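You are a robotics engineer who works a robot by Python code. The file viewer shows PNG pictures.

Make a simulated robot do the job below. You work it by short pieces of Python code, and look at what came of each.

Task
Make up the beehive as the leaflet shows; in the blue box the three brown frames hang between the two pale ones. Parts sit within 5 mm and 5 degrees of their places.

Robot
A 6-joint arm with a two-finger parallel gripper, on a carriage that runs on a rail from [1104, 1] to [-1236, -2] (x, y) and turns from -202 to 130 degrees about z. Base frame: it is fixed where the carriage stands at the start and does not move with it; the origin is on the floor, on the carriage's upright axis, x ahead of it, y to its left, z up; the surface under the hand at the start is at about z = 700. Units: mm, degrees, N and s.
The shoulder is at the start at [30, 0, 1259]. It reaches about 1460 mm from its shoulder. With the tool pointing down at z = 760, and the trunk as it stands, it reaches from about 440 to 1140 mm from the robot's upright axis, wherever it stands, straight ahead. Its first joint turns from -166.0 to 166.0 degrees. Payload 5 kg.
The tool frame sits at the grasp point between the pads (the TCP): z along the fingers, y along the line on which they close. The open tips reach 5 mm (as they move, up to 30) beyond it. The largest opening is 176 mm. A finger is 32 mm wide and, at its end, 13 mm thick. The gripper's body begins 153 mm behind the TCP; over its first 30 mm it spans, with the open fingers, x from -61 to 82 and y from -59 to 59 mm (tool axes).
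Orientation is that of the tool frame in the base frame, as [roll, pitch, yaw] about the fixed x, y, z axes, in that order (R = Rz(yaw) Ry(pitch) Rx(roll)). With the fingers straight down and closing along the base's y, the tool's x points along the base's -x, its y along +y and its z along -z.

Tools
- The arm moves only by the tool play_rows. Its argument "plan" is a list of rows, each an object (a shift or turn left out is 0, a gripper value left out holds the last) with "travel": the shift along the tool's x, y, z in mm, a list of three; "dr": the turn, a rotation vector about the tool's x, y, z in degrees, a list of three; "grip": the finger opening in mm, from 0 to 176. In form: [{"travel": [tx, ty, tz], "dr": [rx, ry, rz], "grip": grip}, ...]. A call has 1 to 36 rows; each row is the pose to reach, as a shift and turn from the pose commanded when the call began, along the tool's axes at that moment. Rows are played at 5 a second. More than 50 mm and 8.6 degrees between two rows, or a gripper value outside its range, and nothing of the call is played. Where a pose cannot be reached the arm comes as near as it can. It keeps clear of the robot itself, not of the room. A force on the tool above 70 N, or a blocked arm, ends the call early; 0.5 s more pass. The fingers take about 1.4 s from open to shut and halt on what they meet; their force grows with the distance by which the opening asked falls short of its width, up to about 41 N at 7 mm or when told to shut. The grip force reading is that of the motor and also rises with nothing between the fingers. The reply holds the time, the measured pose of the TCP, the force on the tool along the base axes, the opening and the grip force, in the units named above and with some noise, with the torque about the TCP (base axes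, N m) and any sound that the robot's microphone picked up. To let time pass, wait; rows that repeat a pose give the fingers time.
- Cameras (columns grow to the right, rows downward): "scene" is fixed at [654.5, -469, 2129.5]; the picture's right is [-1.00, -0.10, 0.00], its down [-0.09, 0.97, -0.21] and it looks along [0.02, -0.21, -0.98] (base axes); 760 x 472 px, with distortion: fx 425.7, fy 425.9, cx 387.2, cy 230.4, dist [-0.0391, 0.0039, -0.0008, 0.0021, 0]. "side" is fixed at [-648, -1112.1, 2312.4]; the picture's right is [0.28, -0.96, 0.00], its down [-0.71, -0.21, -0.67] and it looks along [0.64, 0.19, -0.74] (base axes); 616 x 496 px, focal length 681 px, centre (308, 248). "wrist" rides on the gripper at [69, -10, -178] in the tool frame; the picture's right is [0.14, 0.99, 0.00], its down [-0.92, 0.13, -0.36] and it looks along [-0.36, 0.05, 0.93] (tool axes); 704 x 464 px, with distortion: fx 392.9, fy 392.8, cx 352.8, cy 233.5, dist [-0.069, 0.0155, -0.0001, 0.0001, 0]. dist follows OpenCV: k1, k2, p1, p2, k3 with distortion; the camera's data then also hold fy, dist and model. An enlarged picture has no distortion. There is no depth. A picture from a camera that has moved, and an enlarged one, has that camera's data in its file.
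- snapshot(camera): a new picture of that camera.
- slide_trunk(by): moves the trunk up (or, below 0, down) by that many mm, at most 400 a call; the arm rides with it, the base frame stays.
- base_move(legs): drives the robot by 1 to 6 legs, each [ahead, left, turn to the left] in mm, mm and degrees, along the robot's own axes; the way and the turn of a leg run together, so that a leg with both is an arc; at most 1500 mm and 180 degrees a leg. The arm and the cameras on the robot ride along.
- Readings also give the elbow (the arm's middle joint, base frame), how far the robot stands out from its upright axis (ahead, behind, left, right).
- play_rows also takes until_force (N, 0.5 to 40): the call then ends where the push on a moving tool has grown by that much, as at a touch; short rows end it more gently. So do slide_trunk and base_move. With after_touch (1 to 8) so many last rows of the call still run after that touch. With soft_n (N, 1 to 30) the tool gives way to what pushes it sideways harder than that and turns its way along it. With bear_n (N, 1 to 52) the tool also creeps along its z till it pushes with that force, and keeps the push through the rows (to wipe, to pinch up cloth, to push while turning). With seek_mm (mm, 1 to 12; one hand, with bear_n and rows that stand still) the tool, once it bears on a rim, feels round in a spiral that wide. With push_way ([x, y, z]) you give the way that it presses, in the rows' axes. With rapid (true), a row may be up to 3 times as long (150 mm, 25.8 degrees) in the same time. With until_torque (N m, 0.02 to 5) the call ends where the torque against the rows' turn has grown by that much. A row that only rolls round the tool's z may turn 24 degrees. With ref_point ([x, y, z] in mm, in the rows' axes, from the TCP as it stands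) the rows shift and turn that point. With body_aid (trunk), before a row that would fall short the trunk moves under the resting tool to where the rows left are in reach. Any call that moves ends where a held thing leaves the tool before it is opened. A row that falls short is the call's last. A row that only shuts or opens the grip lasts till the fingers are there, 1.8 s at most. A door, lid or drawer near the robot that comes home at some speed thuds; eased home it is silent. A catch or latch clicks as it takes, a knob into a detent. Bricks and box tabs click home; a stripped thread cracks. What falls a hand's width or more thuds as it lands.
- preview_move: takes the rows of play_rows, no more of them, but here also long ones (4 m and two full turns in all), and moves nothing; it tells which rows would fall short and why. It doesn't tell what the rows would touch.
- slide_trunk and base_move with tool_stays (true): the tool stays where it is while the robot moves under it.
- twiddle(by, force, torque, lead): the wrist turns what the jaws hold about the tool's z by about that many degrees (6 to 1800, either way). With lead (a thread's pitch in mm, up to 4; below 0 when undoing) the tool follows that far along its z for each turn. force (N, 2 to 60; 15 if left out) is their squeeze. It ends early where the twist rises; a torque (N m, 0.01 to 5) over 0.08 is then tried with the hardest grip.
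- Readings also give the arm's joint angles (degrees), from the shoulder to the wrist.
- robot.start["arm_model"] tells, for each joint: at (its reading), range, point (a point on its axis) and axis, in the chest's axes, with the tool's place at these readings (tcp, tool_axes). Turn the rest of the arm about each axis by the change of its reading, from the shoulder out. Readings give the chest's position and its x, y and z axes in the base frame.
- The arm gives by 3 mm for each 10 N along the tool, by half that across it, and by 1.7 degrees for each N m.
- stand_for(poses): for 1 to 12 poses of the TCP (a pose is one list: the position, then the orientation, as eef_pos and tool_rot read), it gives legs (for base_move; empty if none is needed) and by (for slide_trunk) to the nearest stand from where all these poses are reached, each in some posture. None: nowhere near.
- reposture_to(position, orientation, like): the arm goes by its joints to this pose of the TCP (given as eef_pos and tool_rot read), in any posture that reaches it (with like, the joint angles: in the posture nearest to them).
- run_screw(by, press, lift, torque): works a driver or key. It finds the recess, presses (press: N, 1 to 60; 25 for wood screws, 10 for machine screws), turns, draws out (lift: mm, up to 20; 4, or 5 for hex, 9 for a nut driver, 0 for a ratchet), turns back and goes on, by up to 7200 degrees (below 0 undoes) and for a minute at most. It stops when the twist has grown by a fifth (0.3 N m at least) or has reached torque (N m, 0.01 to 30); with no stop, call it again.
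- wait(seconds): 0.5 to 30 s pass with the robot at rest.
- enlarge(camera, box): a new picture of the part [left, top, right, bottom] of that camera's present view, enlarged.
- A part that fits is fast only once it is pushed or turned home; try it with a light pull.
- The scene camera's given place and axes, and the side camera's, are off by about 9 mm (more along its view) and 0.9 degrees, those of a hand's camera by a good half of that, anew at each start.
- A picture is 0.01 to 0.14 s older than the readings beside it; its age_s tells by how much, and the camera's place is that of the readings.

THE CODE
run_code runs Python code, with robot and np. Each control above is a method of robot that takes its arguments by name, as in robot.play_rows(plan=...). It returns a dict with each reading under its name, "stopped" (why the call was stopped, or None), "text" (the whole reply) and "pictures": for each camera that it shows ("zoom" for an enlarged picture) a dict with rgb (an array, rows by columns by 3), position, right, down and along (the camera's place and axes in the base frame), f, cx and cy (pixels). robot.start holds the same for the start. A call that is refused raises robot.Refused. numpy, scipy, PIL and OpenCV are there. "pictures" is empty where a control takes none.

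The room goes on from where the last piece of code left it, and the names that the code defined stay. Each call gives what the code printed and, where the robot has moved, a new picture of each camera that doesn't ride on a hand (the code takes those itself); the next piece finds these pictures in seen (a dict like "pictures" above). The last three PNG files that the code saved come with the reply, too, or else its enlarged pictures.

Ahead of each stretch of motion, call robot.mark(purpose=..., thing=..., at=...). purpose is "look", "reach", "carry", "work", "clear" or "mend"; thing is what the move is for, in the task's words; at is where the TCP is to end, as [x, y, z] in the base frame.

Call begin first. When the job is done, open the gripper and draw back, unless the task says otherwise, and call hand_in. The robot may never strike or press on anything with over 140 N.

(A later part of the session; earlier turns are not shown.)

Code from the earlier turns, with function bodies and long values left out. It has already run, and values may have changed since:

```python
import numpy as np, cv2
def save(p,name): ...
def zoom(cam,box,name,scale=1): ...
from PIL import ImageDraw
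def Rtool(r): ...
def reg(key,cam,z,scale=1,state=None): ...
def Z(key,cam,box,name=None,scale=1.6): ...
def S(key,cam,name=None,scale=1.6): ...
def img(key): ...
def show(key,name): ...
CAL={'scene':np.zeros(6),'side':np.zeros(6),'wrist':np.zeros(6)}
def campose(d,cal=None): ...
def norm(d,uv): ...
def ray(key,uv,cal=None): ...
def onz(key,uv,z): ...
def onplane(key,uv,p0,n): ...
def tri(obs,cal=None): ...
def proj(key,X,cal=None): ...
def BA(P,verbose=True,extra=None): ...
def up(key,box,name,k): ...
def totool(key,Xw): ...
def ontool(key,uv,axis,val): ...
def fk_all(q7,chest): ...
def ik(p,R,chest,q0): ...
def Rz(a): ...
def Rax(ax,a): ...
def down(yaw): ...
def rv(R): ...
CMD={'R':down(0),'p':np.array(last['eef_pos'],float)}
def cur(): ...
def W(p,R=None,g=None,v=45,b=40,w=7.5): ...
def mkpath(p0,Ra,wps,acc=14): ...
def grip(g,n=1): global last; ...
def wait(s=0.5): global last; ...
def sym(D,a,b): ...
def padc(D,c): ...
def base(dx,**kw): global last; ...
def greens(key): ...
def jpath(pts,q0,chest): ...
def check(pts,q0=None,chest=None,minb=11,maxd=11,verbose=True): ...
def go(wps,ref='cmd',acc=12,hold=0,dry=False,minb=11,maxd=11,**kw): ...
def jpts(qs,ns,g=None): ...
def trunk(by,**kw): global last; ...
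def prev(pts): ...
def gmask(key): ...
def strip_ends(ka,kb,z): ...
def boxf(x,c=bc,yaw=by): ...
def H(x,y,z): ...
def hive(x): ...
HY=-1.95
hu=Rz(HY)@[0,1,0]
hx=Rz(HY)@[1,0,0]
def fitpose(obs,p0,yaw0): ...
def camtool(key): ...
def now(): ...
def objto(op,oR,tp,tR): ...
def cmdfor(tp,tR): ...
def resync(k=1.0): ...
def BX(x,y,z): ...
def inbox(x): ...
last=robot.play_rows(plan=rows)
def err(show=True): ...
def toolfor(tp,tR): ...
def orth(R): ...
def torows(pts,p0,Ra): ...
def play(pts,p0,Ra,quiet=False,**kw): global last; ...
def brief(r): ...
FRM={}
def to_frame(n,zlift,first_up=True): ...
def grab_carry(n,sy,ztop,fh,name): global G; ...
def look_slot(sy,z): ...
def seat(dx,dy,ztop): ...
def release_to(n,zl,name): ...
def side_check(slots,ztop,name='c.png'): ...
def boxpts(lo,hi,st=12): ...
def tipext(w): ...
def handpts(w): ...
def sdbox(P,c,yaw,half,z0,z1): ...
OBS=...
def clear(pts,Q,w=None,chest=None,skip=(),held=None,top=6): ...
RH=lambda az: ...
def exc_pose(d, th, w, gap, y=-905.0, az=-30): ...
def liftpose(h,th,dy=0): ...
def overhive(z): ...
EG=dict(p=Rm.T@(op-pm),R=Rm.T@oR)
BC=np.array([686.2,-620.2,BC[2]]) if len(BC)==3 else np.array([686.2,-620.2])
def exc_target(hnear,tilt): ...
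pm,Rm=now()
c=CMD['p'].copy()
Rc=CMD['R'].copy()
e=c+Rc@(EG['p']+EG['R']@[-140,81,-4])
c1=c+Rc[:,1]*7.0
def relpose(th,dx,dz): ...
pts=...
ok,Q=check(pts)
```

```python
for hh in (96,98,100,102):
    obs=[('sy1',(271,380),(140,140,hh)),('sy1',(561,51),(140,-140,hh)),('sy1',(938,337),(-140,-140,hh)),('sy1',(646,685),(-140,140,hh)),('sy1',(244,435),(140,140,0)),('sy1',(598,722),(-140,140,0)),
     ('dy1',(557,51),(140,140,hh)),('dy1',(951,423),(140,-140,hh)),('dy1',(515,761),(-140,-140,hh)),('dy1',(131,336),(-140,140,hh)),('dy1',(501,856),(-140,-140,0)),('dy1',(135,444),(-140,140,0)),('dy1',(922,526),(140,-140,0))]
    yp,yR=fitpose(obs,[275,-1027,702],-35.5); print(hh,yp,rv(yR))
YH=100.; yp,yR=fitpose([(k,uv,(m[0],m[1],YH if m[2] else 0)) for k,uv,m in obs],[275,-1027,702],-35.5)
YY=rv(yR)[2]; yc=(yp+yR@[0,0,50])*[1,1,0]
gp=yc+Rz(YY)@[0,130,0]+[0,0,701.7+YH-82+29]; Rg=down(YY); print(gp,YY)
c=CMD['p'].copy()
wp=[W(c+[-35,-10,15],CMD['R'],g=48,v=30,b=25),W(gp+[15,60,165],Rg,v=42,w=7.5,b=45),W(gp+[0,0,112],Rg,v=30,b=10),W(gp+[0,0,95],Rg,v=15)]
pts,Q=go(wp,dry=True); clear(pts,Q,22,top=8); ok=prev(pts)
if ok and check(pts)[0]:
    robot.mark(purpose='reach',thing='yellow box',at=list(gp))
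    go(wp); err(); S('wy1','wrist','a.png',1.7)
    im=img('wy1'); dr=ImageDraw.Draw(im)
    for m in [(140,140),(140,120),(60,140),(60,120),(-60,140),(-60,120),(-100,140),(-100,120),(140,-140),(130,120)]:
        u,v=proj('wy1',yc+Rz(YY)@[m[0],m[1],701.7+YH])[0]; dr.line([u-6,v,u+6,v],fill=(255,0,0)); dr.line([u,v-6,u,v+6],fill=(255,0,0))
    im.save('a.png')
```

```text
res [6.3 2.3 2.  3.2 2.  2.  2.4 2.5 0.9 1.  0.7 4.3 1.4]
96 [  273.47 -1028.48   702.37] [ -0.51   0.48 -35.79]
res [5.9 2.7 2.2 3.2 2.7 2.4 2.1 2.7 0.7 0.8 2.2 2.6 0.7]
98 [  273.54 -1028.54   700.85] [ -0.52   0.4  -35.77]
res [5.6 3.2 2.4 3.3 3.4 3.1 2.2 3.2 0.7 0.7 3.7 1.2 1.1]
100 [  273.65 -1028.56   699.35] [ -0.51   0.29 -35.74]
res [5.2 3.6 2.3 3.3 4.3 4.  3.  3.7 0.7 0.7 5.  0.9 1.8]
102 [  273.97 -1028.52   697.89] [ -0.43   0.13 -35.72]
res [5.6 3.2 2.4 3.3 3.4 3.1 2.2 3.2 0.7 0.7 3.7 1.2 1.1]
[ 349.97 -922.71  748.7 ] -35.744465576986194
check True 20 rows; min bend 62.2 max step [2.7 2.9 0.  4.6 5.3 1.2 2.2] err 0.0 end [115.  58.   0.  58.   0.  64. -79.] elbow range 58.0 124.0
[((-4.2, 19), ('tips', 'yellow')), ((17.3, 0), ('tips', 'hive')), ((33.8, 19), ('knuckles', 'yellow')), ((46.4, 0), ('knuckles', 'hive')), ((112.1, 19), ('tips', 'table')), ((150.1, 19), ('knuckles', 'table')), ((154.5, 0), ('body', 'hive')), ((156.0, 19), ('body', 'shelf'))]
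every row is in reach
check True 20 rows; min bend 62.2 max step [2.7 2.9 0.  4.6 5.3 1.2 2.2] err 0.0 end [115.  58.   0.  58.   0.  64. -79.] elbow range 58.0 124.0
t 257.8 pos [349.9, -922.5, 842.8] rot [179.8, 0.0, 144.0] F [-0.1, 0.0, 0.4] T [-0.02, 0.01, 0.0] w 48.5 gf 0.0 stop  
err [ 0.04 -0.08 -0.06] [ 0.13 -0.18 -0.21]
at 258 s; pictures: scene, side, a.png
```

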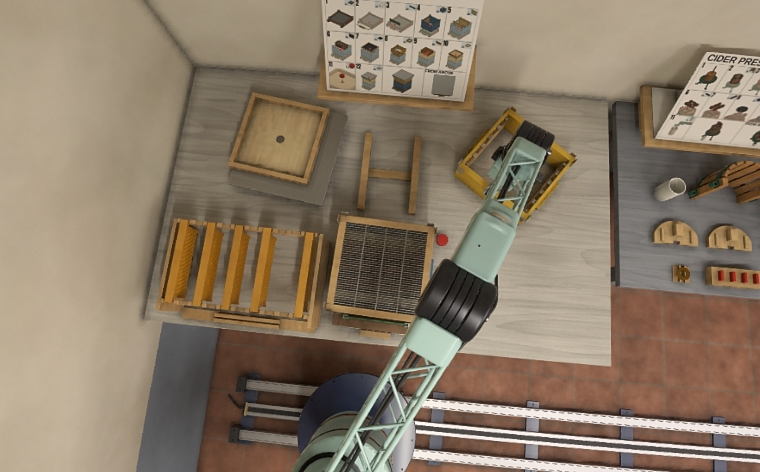

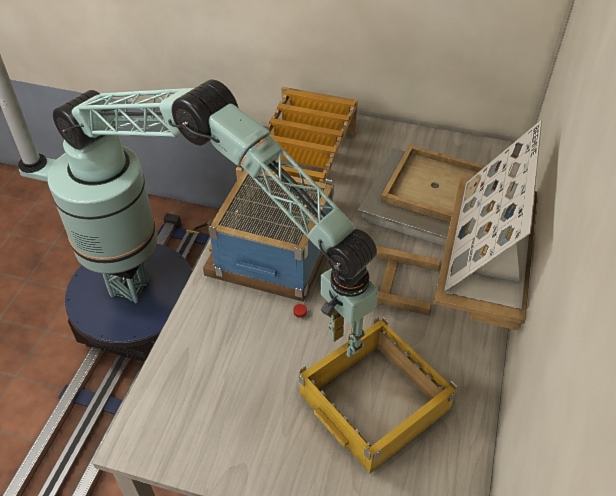

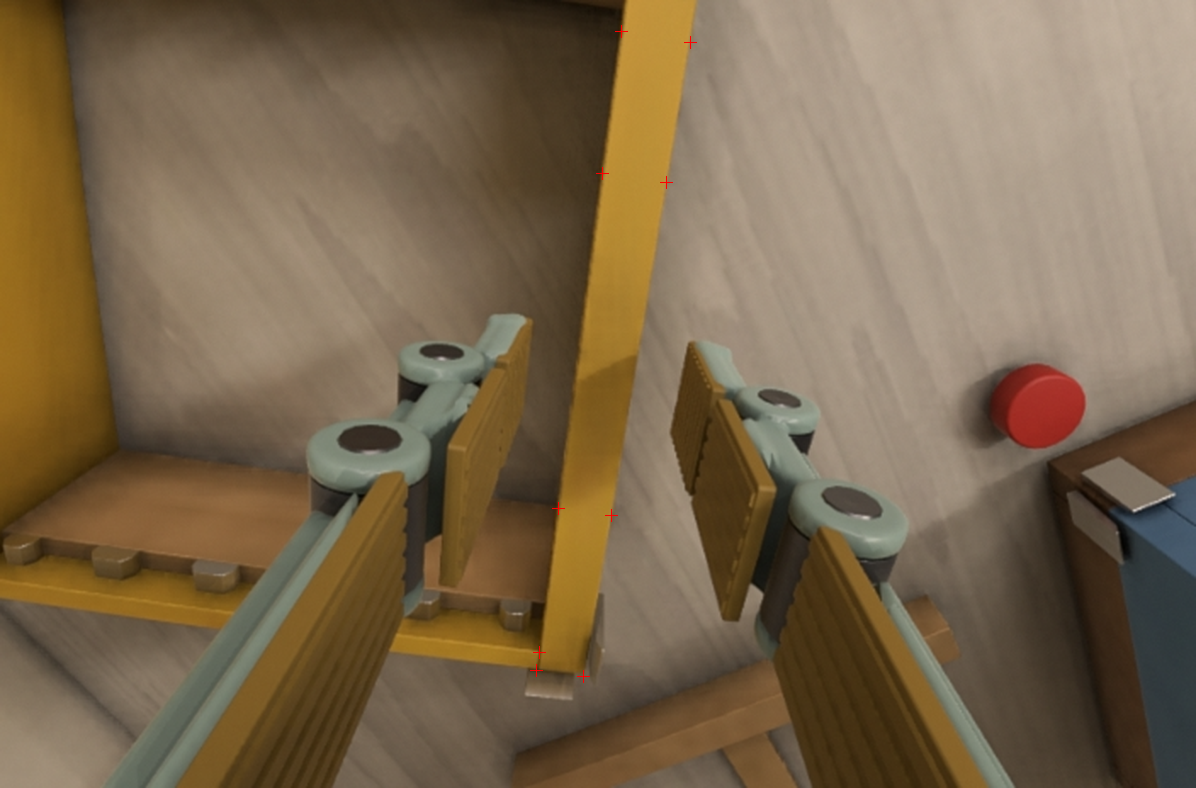

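```python
r=go([W(gp,Rg,v=22)],acc=8); err()
grip(0); assert 17<last['grip_width']<23
pm,Rm=now(); YG=dict(p=Rm.T@(yc+[0,0,701.7]-pm),R=Rm.T@Rz(YY)); print(YG['p'])
ybox=boxpts([-146,-146,0],[146,146,121],20); held=YG['p']+ybox@YG['R'].T
def ytarget(zb):
    R=Rz(HY+0.1); Rt=R@YG['R'].T; Rt=down(HY+0.1); return BX(0,0,zb)-Rt@YG['p'],Rt
c=CMD['p'].copy(); pt,Rt=ytarget(962)
wp=[W(c+[0,0,30],Rg,v=8,b=10),W(c+[0,60,200],Rg,v=32,b=50),W(c+[40,150,285],down(YY+8),v=34,b=50),W(pt+[0,0,18],Rt,v=34,w=5,b=16),W(pt,Rt,v=12)]
pts,Q=go(wp,dry=True,acc=6); clear(pts,Q,20,held=held,skip=('yellow',),top=8); ok=prev(pts)
if ok:
    robot.mark(purpose='carry',thing='yellow box',at=list(ytarget(922)[0]))
    go(wp,acc=6,hold=3); err()
    Z('sy2','scene',[310,190,460,340],'a.png',1.6); Z('dy2','side',[190,105,350,275],'b.png',1.8); S('wy2','wrist','c.png',1.7)
```

```text
t 259.6 pos [350.4, -921.6, 747.8] rot [179.9, 0.1, 144.0] F [1.1, 0.6, 0.6] T [-0.03, 0.0, 0.02] w 48.5 gf 0.1 stop  
err [-0.3   0.83 -0.15] [ 0.01 -0.17 -0.22]
t 260.5 pos [349.9, -921.7, 747.7] rot [179.8, 0.2, 144.2] F [1.1, 0.4, 0.5] T [0.09, 0.16, -0.11] w 20.1 gf 40.7 stop  ['mean force: [0.37, 0.86, 0.01]']
[   1.67 -130.7    47.66]
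check True 31 rows; min bend 40.8 max step [1.7 3.1 0.  4.8 0.  2.2 2.1] err 0.0 end [ 99.  10.   0. 129.   0.  41. -97.] elbow range 60.0 129.0
[((2.2, 0), ('held', 'table')), ((22.3, 0), ('tips', 'table')), ((23.0, 30), ('held', 'hive')), ((43.2, 30), ('tips', 'hive')), ((60.4, 0), ('knuckles', 'table')), ((72.5, 7), ('held', 'shelf')), ((81.2, 30), ('knuckles', 'hive')), ((101.3, 30), ('held', 'rack'))]
every row is in reach
t 267.4 pos [691.8, -488.6, 1010.5] rot [179.2, -0.2, 177.7] F [0.0, 0.2, -9.8] T [1.31, -0.05, -0.03] w 20.1 gf 40.5 stop  ['mean force: [0.23, -0.07, -9.98]']
err [-0.3   0.61  1.07] [ 0.81  0.14 -0.35]
at 267 s; pictures: scene, side, a.png, b.png, c.png
```

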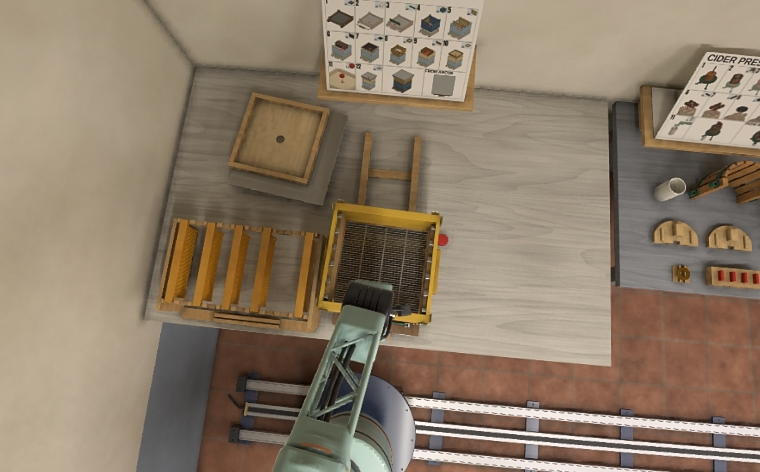

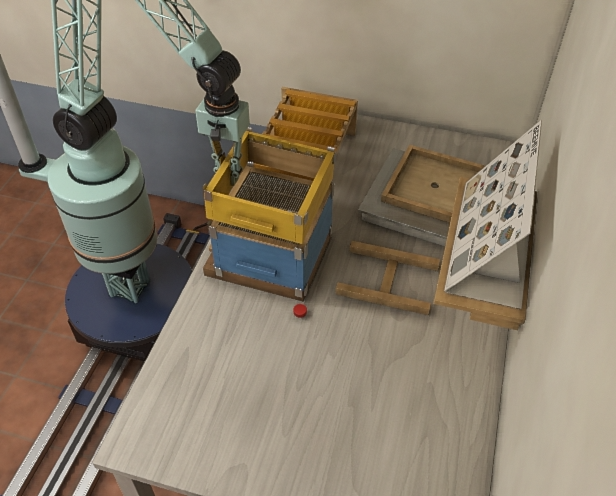

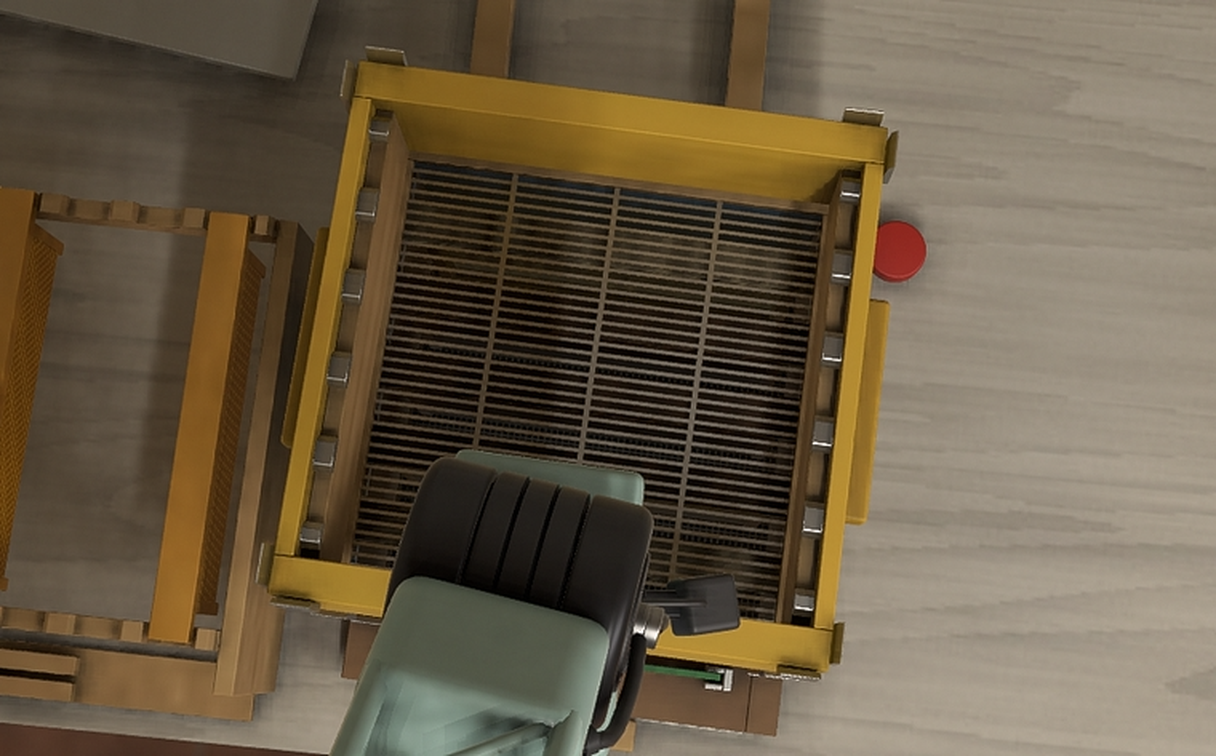

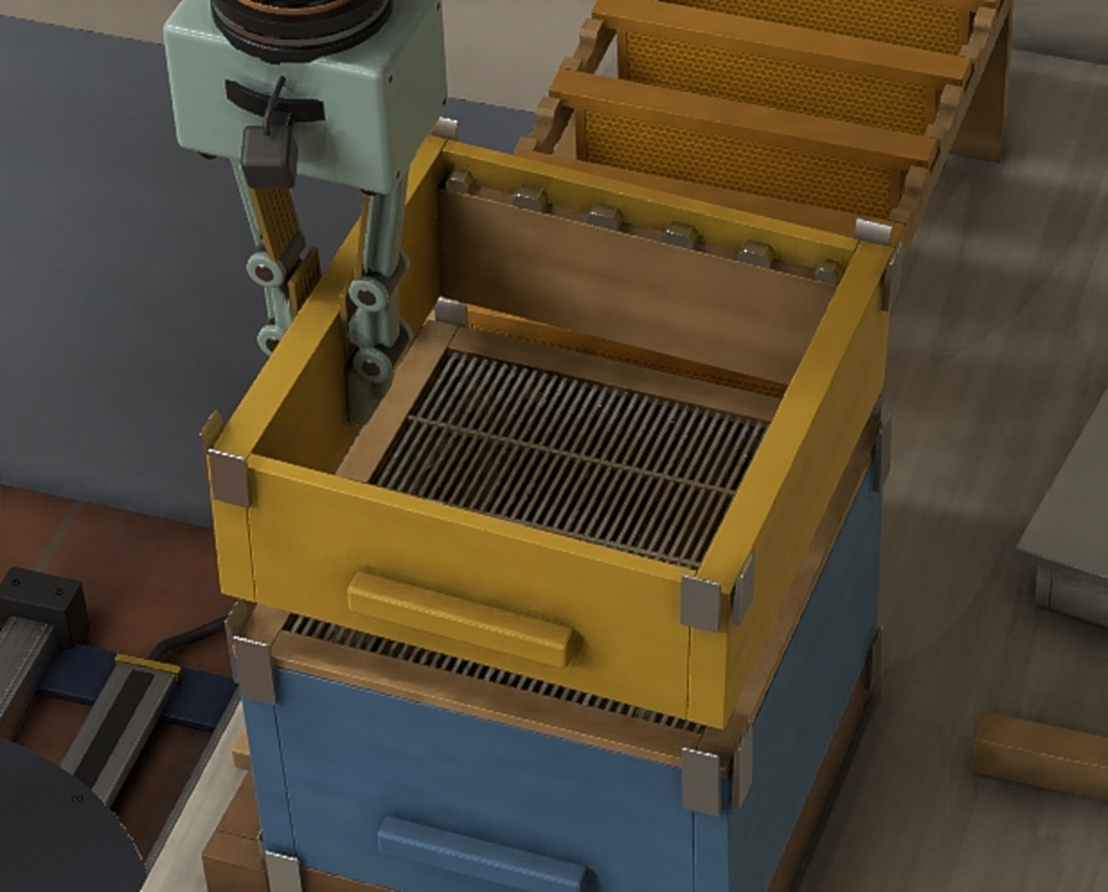

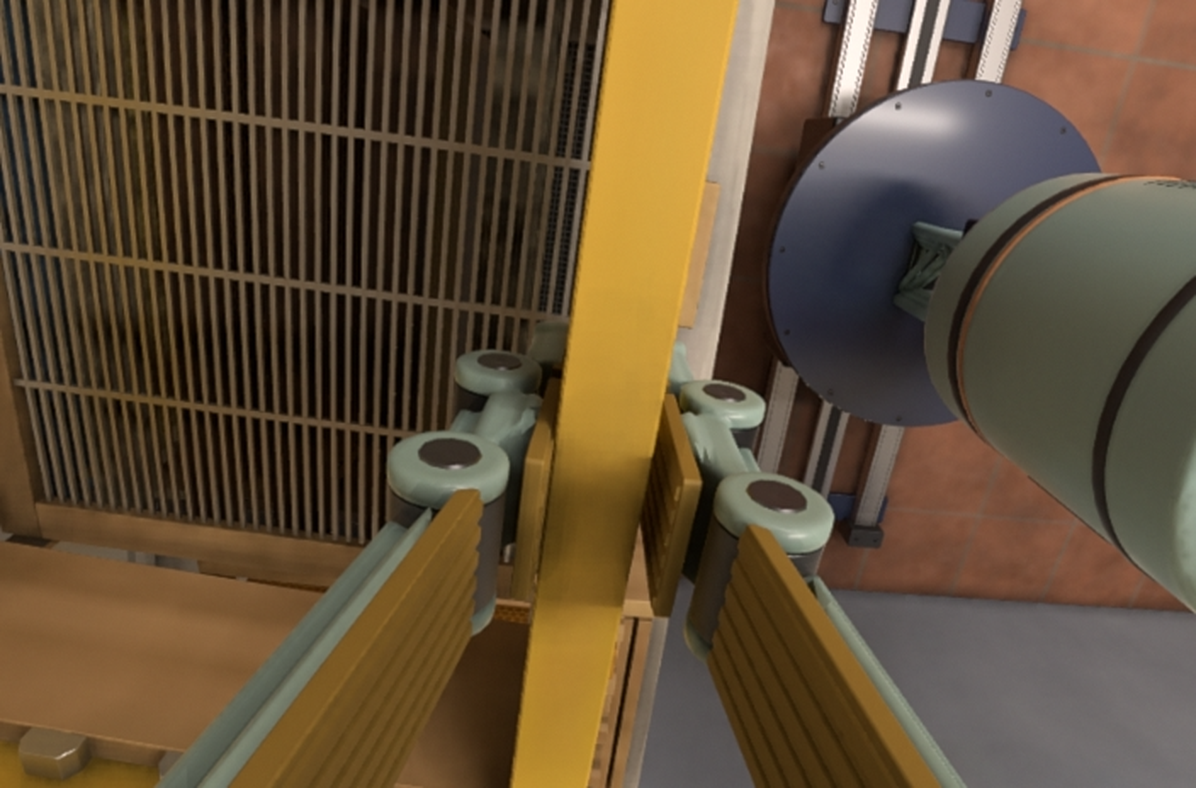

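```python
hh=98
obs=[('sy2',(359,61),(140,-140,hh)),('sy2',(888,127),(-140,-140,hh)),('sy2',(829,669),(-140,140,hh)),('sy2',(270,593),(140,140,hh)),
 ('dy2',(723,727),(-140,-140,0)),('dy2',(222,595),(-140,140,0)),('dy2',(428,136),(140,140,hh)),('dy2',(893,247),(140,-140,hh)),('dy2',(884,390),(140,-140,0))]
op,oR=fitpose(obs,[686,-620,960],-2); print(inbox(op),rv(Rz(-HY)@oR))
pm,Rm=now(); print('from hand',inbox(pm+Rm@YG['p']),rv(Rz(-HY)@Rm@YG['R']))
for sx,sy in ((1,1),(1,-1),(-1,1),(-1,-1)): print(sx,sy,inbox(op+oR@[140*sx,140*sy,0]))
ep,eR=fitpose([('sb4',(352,57),(140,-140,0)),('sb4',(898,126),(-140,-140,0)),('sb4',(837,683),(-140,140,0)),('sb4',(263,606),(140,140,0)),('db4',(369,145),(140,140,0)),('db4',(966,277),(140,-140,0)),('db4',(764,729),(-140,-140,0)),('wb4',(639,132),(-140,140,0))],[686,-620,922],-2); print('excluder top',inbox(ep),rv(Rz(-HY)@eR))
```

```text
res [ 0.3  0.9  2.4  2.7  2.8  2.3 11.5  6.2  1.9]
[ -1.56   1.65 958.16] [ 1.83  1.19 -0.19]
from hand [ -1.     0.88 961.46] [ 0.54  0.26 -0.21]
1 1 [138.93 141.15 959.71]
1 -1 [ 137.89 -138.71  950.76]
-1 1 [-141.01  142.    965.56]
-1 -1 [-142.05 -137.85  956.61]
res [2.2 1.8 8.2 8.6 1.5 2.5 1.7 0.5]
excluder top [  0.11   1.37 922.63] [-0.38 -0.02  0.02]
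at 267 s; pictures: none, as the robot has not moved
```

```python
obs=[('sy2',(359,61),(140,-140,hh)),('sy2',(888,127),(-140,-140,hh)),('sy2',(829,669),(-140,140,hh)),('sy2',(270,593),(140,140,hh)),
 ('sy2',(374,99),(130,-120,hh)),('sy2',(865,164),(-130,-120,hh)),('sy2',(814,627),(-130,120,hh)),('sy2',(294,556),(130,120,hh)),
 ('dy2',(723,727),(-140,-140,0)),('dy2',(222,595),(-140,140,0)),('dy2',(884,390),(140,-140,0)),('dy2',(442,150),(130,120,hh)),('dy2',(857,243),(130,-120,hh)),('dy2',(249,455),(-130,120,hh)),('dy2',(696,569),(-130,-120,hh)),('dy2',(441,296),(120,120,0))]
op,oR=fitpose(obs,[686,-620,960],-2); print(inbox(op),rv(Rz(-HY)@oR))
for sx,sy in ((1,1),(1,-1),(-1,1),(-1,-1)): print(sx,sy,inbox(op+oR@[140*sx,140*sy,0]))
print([ontool('wy2',uv,2,-51.).round(1) for uv in [(609,2),(740,2),(512,786),(589,786)]])
```

```text
res [1.2 1.6 3.8 3.5 2.1 2.  1.8 1.5 2.2 2.7 7.6 0.8 7.8 3.  3.  0.8]
[ -0.43   2.14 959.29] [ 1.85  0.28 -0.24]
1 1 [140.17 141.48 963.11]
1 -1 [ 138.96 -138.37  954.06]
-1 1 [-139.82  142.65  964.52]
-1 -1 [-141.03 -137.2   955.46]
[array([ 92., -14., -51.]), array([ 95.1,   6.9, -51. ]), array([-88.9, -12.7, -51. ]), array([-85.5,   7.3, -51. ])]
at 267 s; pictures: none, as the robot has not moved
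```

```python
tR=Rax(hx,0.4)@Rz(HY); p1,R1=objto(op,oR,BX(0.1,1.0,948),tR)
r=go([W(p1,R1,v=6,w=1,b=3),W(p1+[0,0,-30],R1,v=4)],acc=3,until_force=10); err()
pm,Rm=now(); print('box bottom by hand',inbox(pm+Rm@YG['p']))
Z('dy3','side',[190,105,350,275],'b.png',1.8); Z('sy3','scene',[310,190,460,340],'a.png',1.6)
```

```text
t 270.4 pos [690.9, -488.7, 971.5] rot [-178.6, 0.2, 178.1] F [-1.4, 0.9, -6.8] T [1.25, 0.45, -0.24] w 20.1 gf 40.8 stop stopped in row 12: the force on the tool changed by as much  
err [-0.86  1.25  0.89] [ 0.07  0.02 -0.28]
box bottom by hand [ -0.89   0.72 928.76]
at 270 s; pictures: scene, side, b.png, a.png
```

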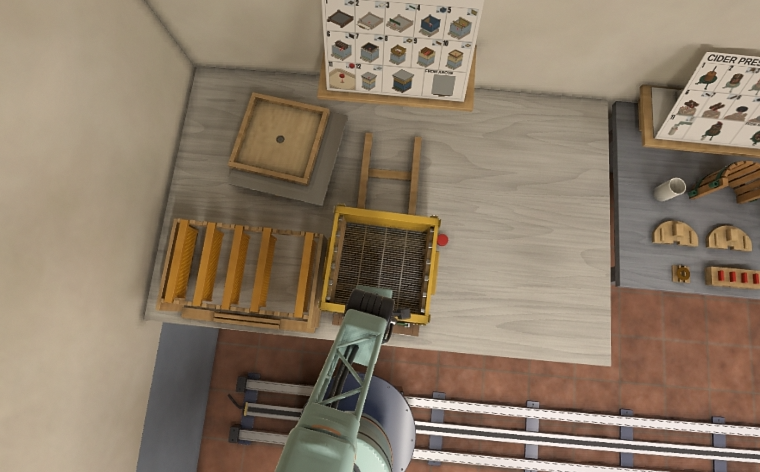

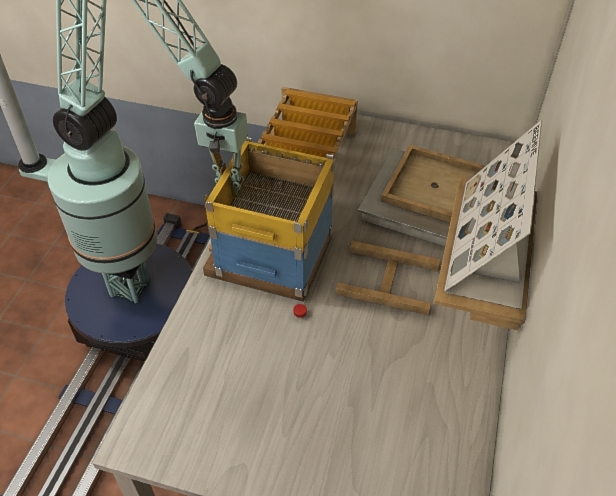

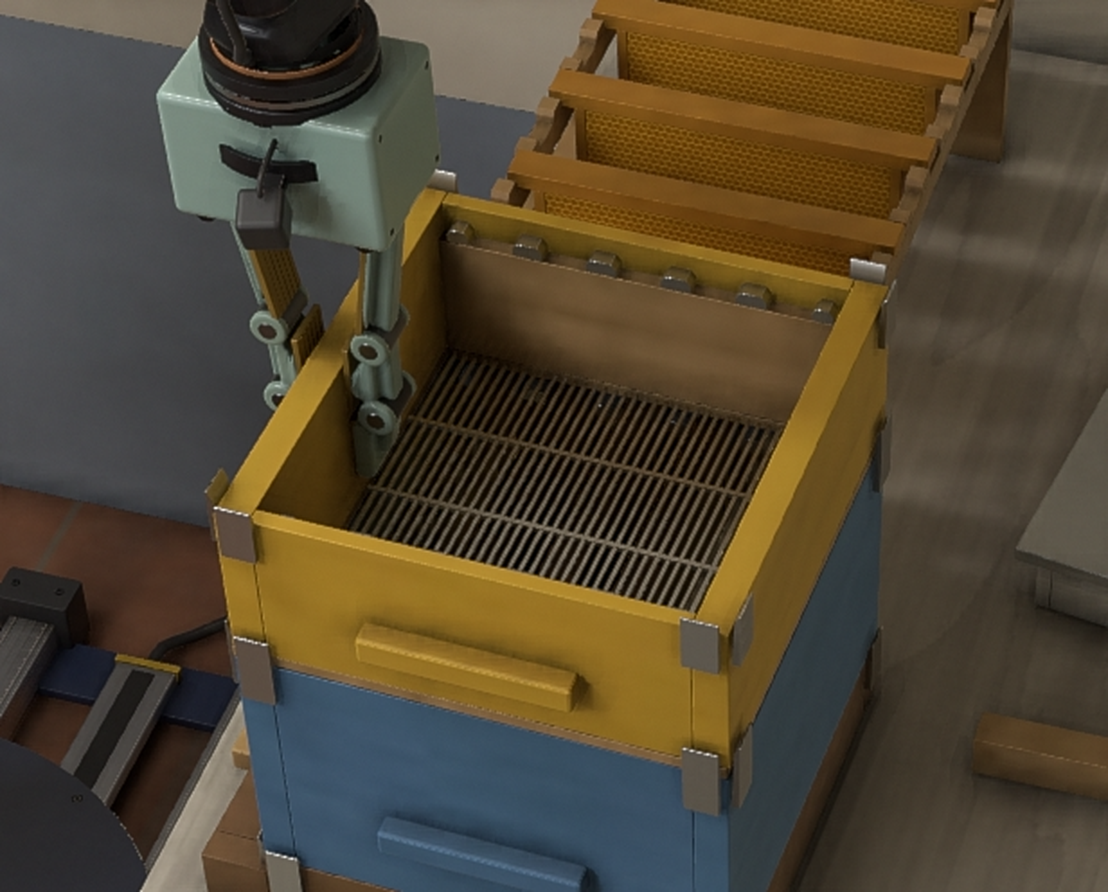

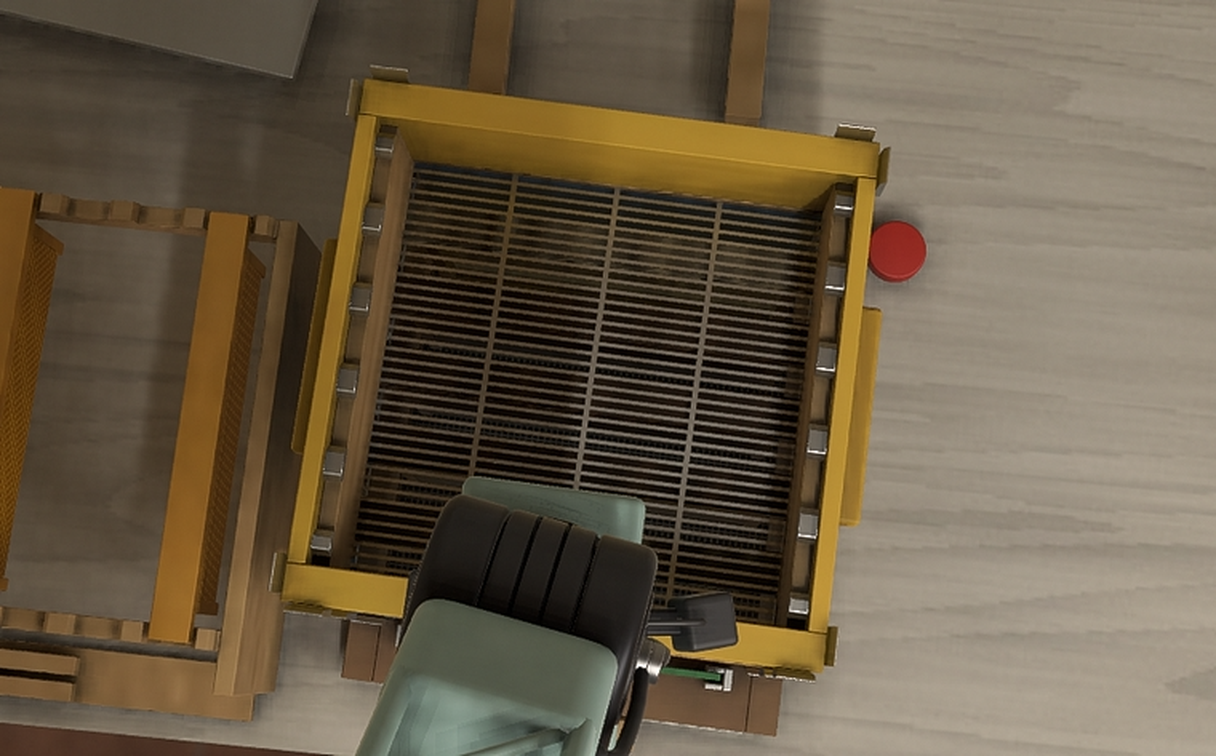

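```python
c=CMD['p'].copy(); R2=Rax(hx,1.2)@CMD['R']
r=go([W(c+[0,-0.5,-2.5],R2,v=1.5,w=0.6)],acc=3,hold=1)
robot.mark(purpose='clear',thing='yellow box',at=list(c+[0,0,110]))
grip(29.5)
OBS.pop('yellow'); OBS['hive']=(BC[:2],HY,[153,146],700,1044)
fp=FRM['O1'][0]*[1,1,0]+[0,0,887.]; Rr=down(-90+FRM['O1'][1]); c=CMD['p'].copy()
wp=[W([c[0],c[1],1095],down(HY),v=25,b=20),W([fp[0],fp[1],1095],Rr,v=42,b=30),W(fp+[0,0,19],Rr,v=32)]
pts,Q=go(wp,dry=True); clear(pts[7:],Q[7:],29.5); assert prev(pts)
robot.mark(purpose='reach',thing='orange frame',at=list(fp))
go(wp,hold=1); err()
S('wh','wrist','c.png',1.7); Z('dy4','side',[190,105,350,275],'b.png',1.8); Z('sy4','scene',[310,190,460,340],'a.png',1.6)
```

```text
t 271.2 pos [692.2, -489.2, 972.1] rot [-178.7, 0.2, 178.2] F [-1.1, -0.1, -0.7] T [0.96, 0.21, -0.48] w 20.1 gf 39.9 stop  
t 272.7 pos [692.0, -489.0, 972.4] rot [-178.7, -0.1, 178.3] F [0.7, 0.4, -0.9] T [0.01, -0.03, 0.04] w 29.5 gf 0.0 stop  ['mean force: [0.12, 0.64, -1.53]']
check True 25 rows; min bend 32.9 max step [2.2 2.  0.  2.1 0.1 3.8 9.6] err 0.0 end [ 76.  25.   0. 123.   0.  33.  14.] elbow range 112.0 132.0
[((8.7, 17), ('tips', 'rack')), ((21.6, 17), ('body', 'hive')), ((21.7, 0), ('tips', 'hive')), ((23.9, 14), ('knuckles', 'hive')), ((46.8, 17), ('knuckles', 'rack')), ((121.4, 17), ('wrist', 'hive'))]
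every row is in reach
t 278.2 pos [917.7, -585.5, 907.8] rot [179.8, -0.1, 89.7] F [-0.1, 0.7, -0.4] T [-0.02, -0.02, -0.01] w 29.5 gf 0.0 stop  
err [-0.25 -0.05  2.2 ] [ 0.06 -0.25 -0.07]
at 278 s; pictures: scene, side, c.png, b.png, a.png
```

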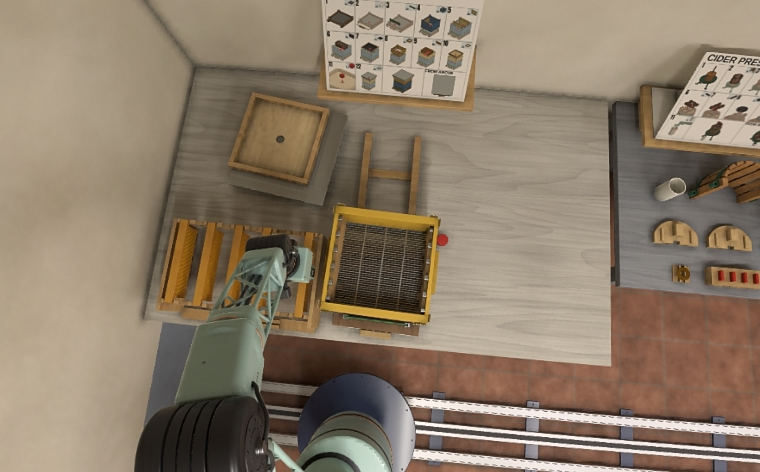

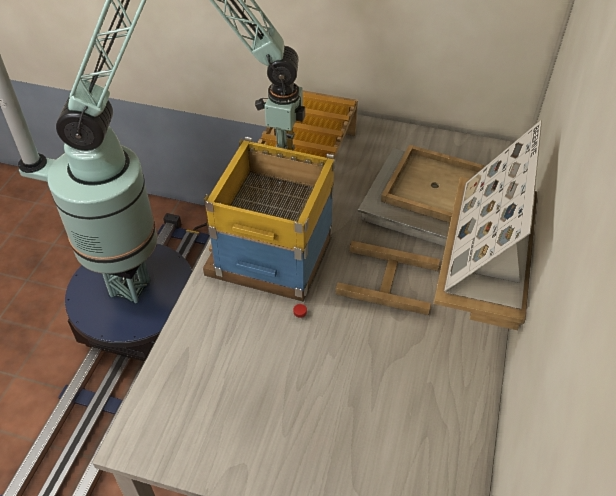

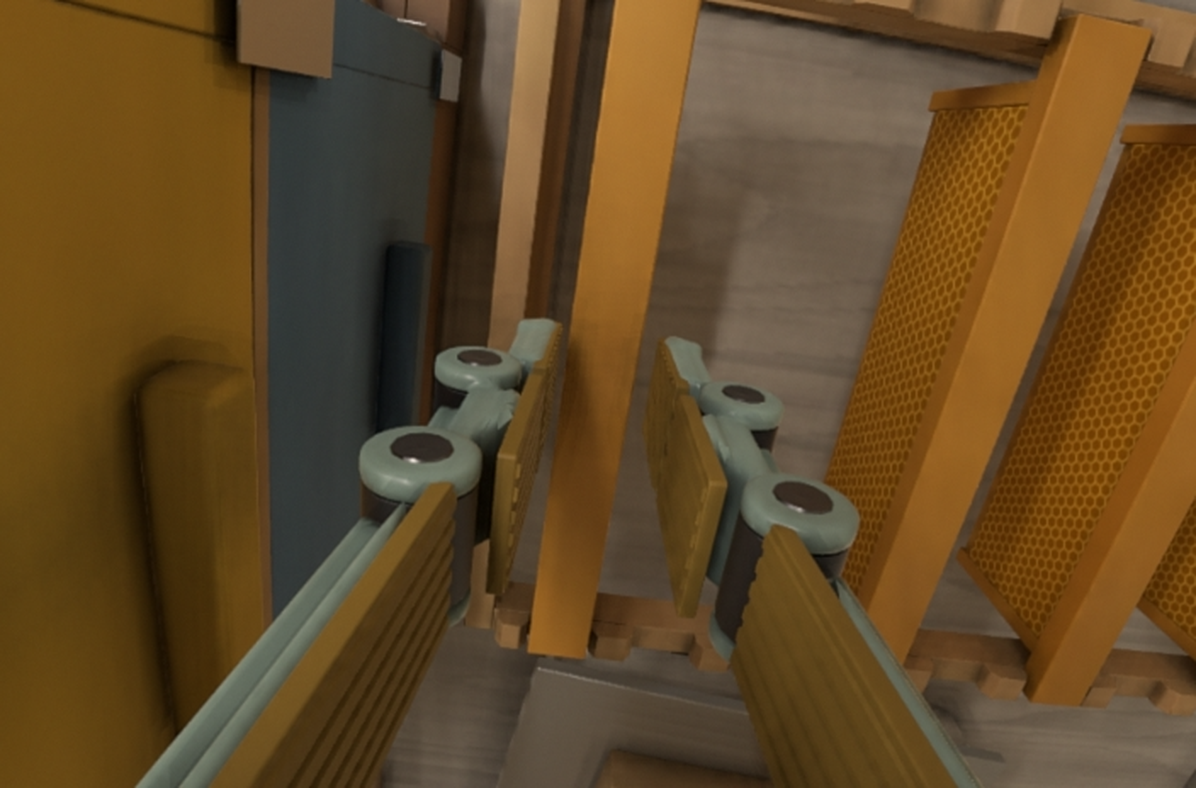

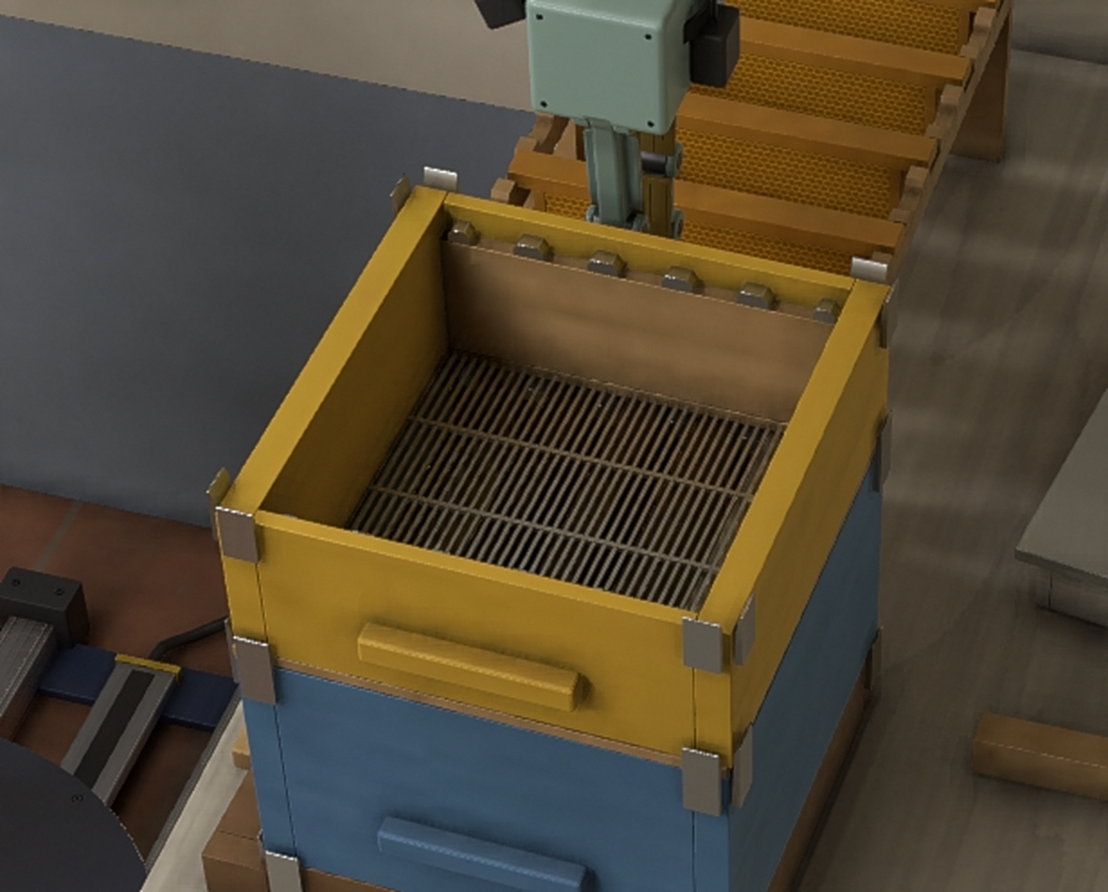

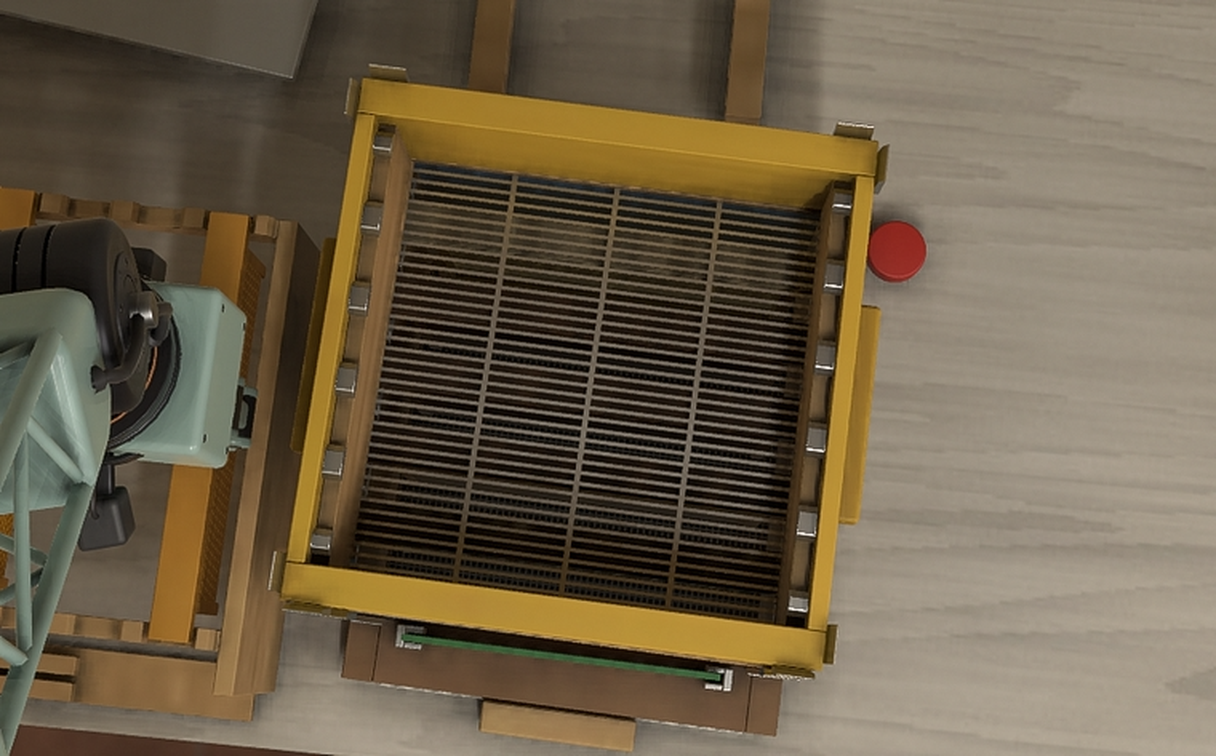

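```python
obs=[('sy4',(364,79),(140,-140,0)),('sy4',(878,141),(-140,-140,0)),('sy4',(822,671),(-140,140,0)),('sy4',(282,598),(140,140,0)),
 ('sy4',(375,115),(130,-120,0)),('sy4',(855,176),(-130,-120,0)),('sy4',(808,629),(-130,120,0)),('sy4',(306,564),(130,120,0)),
 ('dy4',(415,185),(140,140,0)),('dy4',(890,286),(140,-140,0)),('dy4',(444,202),(130,120,0)),('dy4',(851,289),(130,-120,0)),('dy4',(256,511),(-130,120,0)),('dy4',(699,613),(-130,-120,0))]
op,oR=fitpose(obs,[686,-620,1020],-2); print(op,inbox(op),rv(oR))
print([onz('wh',uv,868).round(1) for uv in [(614,2),(701,2),(529,653),(586,657),(570,335),(641,345)]]); print(FRM['O1'])
print([onz('wh',uv,868).round(1) for uv in [(1079,14),(1151,28)]],[onz('sy4',uv,868).round(1) for uv in [(209,212),(248,215),(149,639),(188,643)]])
# castellation gaps
print([inbox(onz('sy4',uv,1012)).round(1) for uv in [(383,142),(370,217),(358,297),(345,378),(333,461),(321,541),(842,201),(834,278),(825,357),(816,438),(807,522),(798,603)]])
print(tri([('sy4',(370,65)),('dy4',(891,289))]),inbox(tri([('sy4',(350,78)),('dy4',(887,264))])[0]),inbox(tri([('sy4',(345,114)),('dy4',(853,256))])[0]))
```

```text
res [2.3 1.3 1.9 4.3 0.4 1.8 1.  1.2 1.  1.6 1.6 0.7 3.1 1.5]
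[ 686.76 -620.24 1022.81] [   0.57   -0.02 1022.81] [ 0.01 -0.34 -1.75]
[array([ 902.7, -477. ,  868. ]), array([ 927. , -473.6,  868. ]), array([ 901.7, -712.5,  868. ]), array([ 925.1, -711.2,  868. ]), array([ 902.3, -576.1,  868. ]), array([ 926.1, -576.3,  868. ])]
(array([ 916.93, -584.95,  868.5 ]), np.float64(-0.18335672867246094))
[array([1036.3, -459. ,  868. ]), array([1059.3, -458.8,  868. ])] [array([ 928.6, -712.3,  868. ]), array([ 904.8, -712.7,  868. ]), array([ 929. , -457.5,  868. ]), array([ 906.1, -457.4,  868. ])]
[array([ 126.2, -108.2, 1012. ]), array([ 126.8,  -66.4, 1012. ]), array([ 126.5,  -22.5, 1012. ]), array([ 126.6,   21.2, 1012. ]), array([ 126. ,   65.2, 1012. ]), array([ 125.7,  107. , 1012. ]), array([-123.5, -107.8, 1012. ]), array([-123.8,  -65.5, 1012. ]), array([-123.7,  -22.7, 1012. ]), array([-123.7,   20.5, 1012. ]), array([-123.9,   64.5, 1012. ]), array([-124. ,  106.4, 1012. ])]
(array([ 817.11, -768.11, 1027.64]), [2.8, 2.8]) [ 145.64 -135.45 1034.27] [ 145.29 -115.71 1034.87]
at 278 s; pictures: none, as the robot has not moved
```

```python
Z('wz','wrist',[290,160,440,260],'a.png',1.7)
print(ontool('wh',(562,325),2,29.3),ontool('wh',(665,340),2,29.3),cur()[0],now()[0])
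print([ontool('wh',uv,2,39.8).round(1) for uv in [(614,2),(701,2),(529,653),(586,657),(570,335),(641,345)]])
print(CAL)
```

```text
[ 15.22 -18.32  29.3 ] [15.06 14.39 29.3 ] [ 917.7 -585.5  907.8] [ 915.65 -584.5   908.6 ]
[array([108.3, -15.8,  39.8]), array([111.9,   8.6,  39.8]), array([-127.4,  -15.5,   39.8]), array([-125.9,    7.9,   39.8]), array([  9.2, -15.6,  39.8]), array([ 9.2,  8.2, 39.8])]
{'scene': array([ 3.07, -6.74, -5.54,  0.02, -0.15,  0.06]), 'side': array([ 0.01,  5.37,  5.78,  0.18,  0.05, -0.08]), 'wrist': array([-0.22, -4.68,  4.3 , -0.42, -0.54, -0.37])}
at 278 s; pictures: a.png
```

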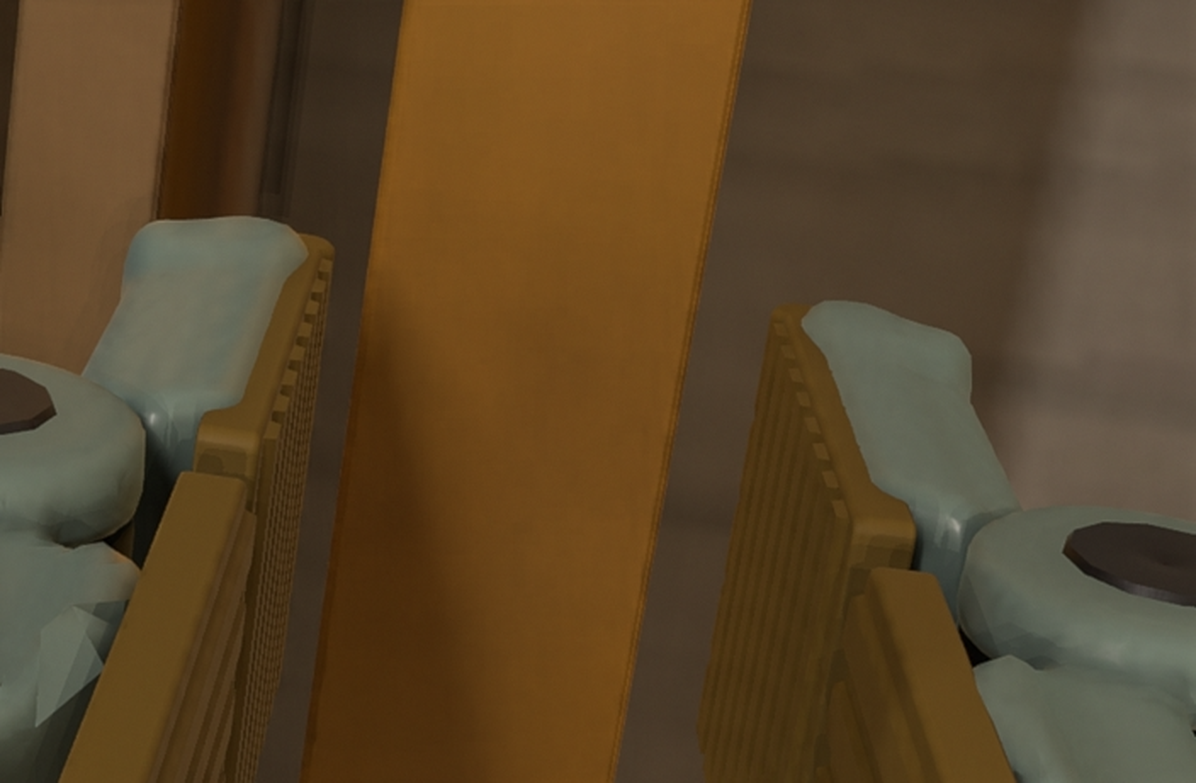

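```python
BC_blue=BC.copy(); HY_blue=HY
BC=np.array([686.9,-620.6,BC[2]]) if len(BC)==3 else np.array([686.9,-620.6]); HY=-1.8
hx=Rz(HY)[:,0]; hu=Rz(HY)[:,1]; YT=1022.5
for n in ('O1','O2','O3','O4','O5'): FRM[n]=(FRM[n][0]+[-1.0,0,0],FRM[n][1])
print(BX(0,0,YT))
grab_carry('O1',-88,YT,88,'orange frame'); look_slot(-88,cur()[0][2]-G['o'][2])
```

```text
[ 686.9 -620.6 1022.5]
t 279.4 pos [916.2, -584.9, 889.0] rot [179.8, -0.2, 89.7] F [-0.2, 1.0, 0.2] T [-0.03, -0.01, -0.01] w 29.5 gf 0.1 stop  
t 280.2 pos [916.0, -584.9, 888.9] rot [179.8, -0.1, 89.7] F [0.8, 0.3, 0.8] T [0.0, 0.05, -0.02] w 24.1 gf 41.2 stop  ['mean force: [0.19, 0.0, 0.0]']
frame in tool [-0.86  0.   20.54]
check True 30 rows; min bend 31.4 max step [1.7 2.3 0.  3.  0.  4.4 8.1] err 0.0 end [ 97.  23.   0. 100.   0.  57. -95.] elbow range 92.0 123.0
t 286.6 pos [682.1, -707.1, 1062.5] rot [179.9, 0.1, 178.4] F [-0.3, 0.4, -1.3] T [-0.01, 0.01, -0.03] w 24.1 gf 41.1 stop  
err [-1.2   0.85 -0.84] [ 0.05 -0.15  0.02]
at 287 s; pictures: scene, side, a.png, b.png
```

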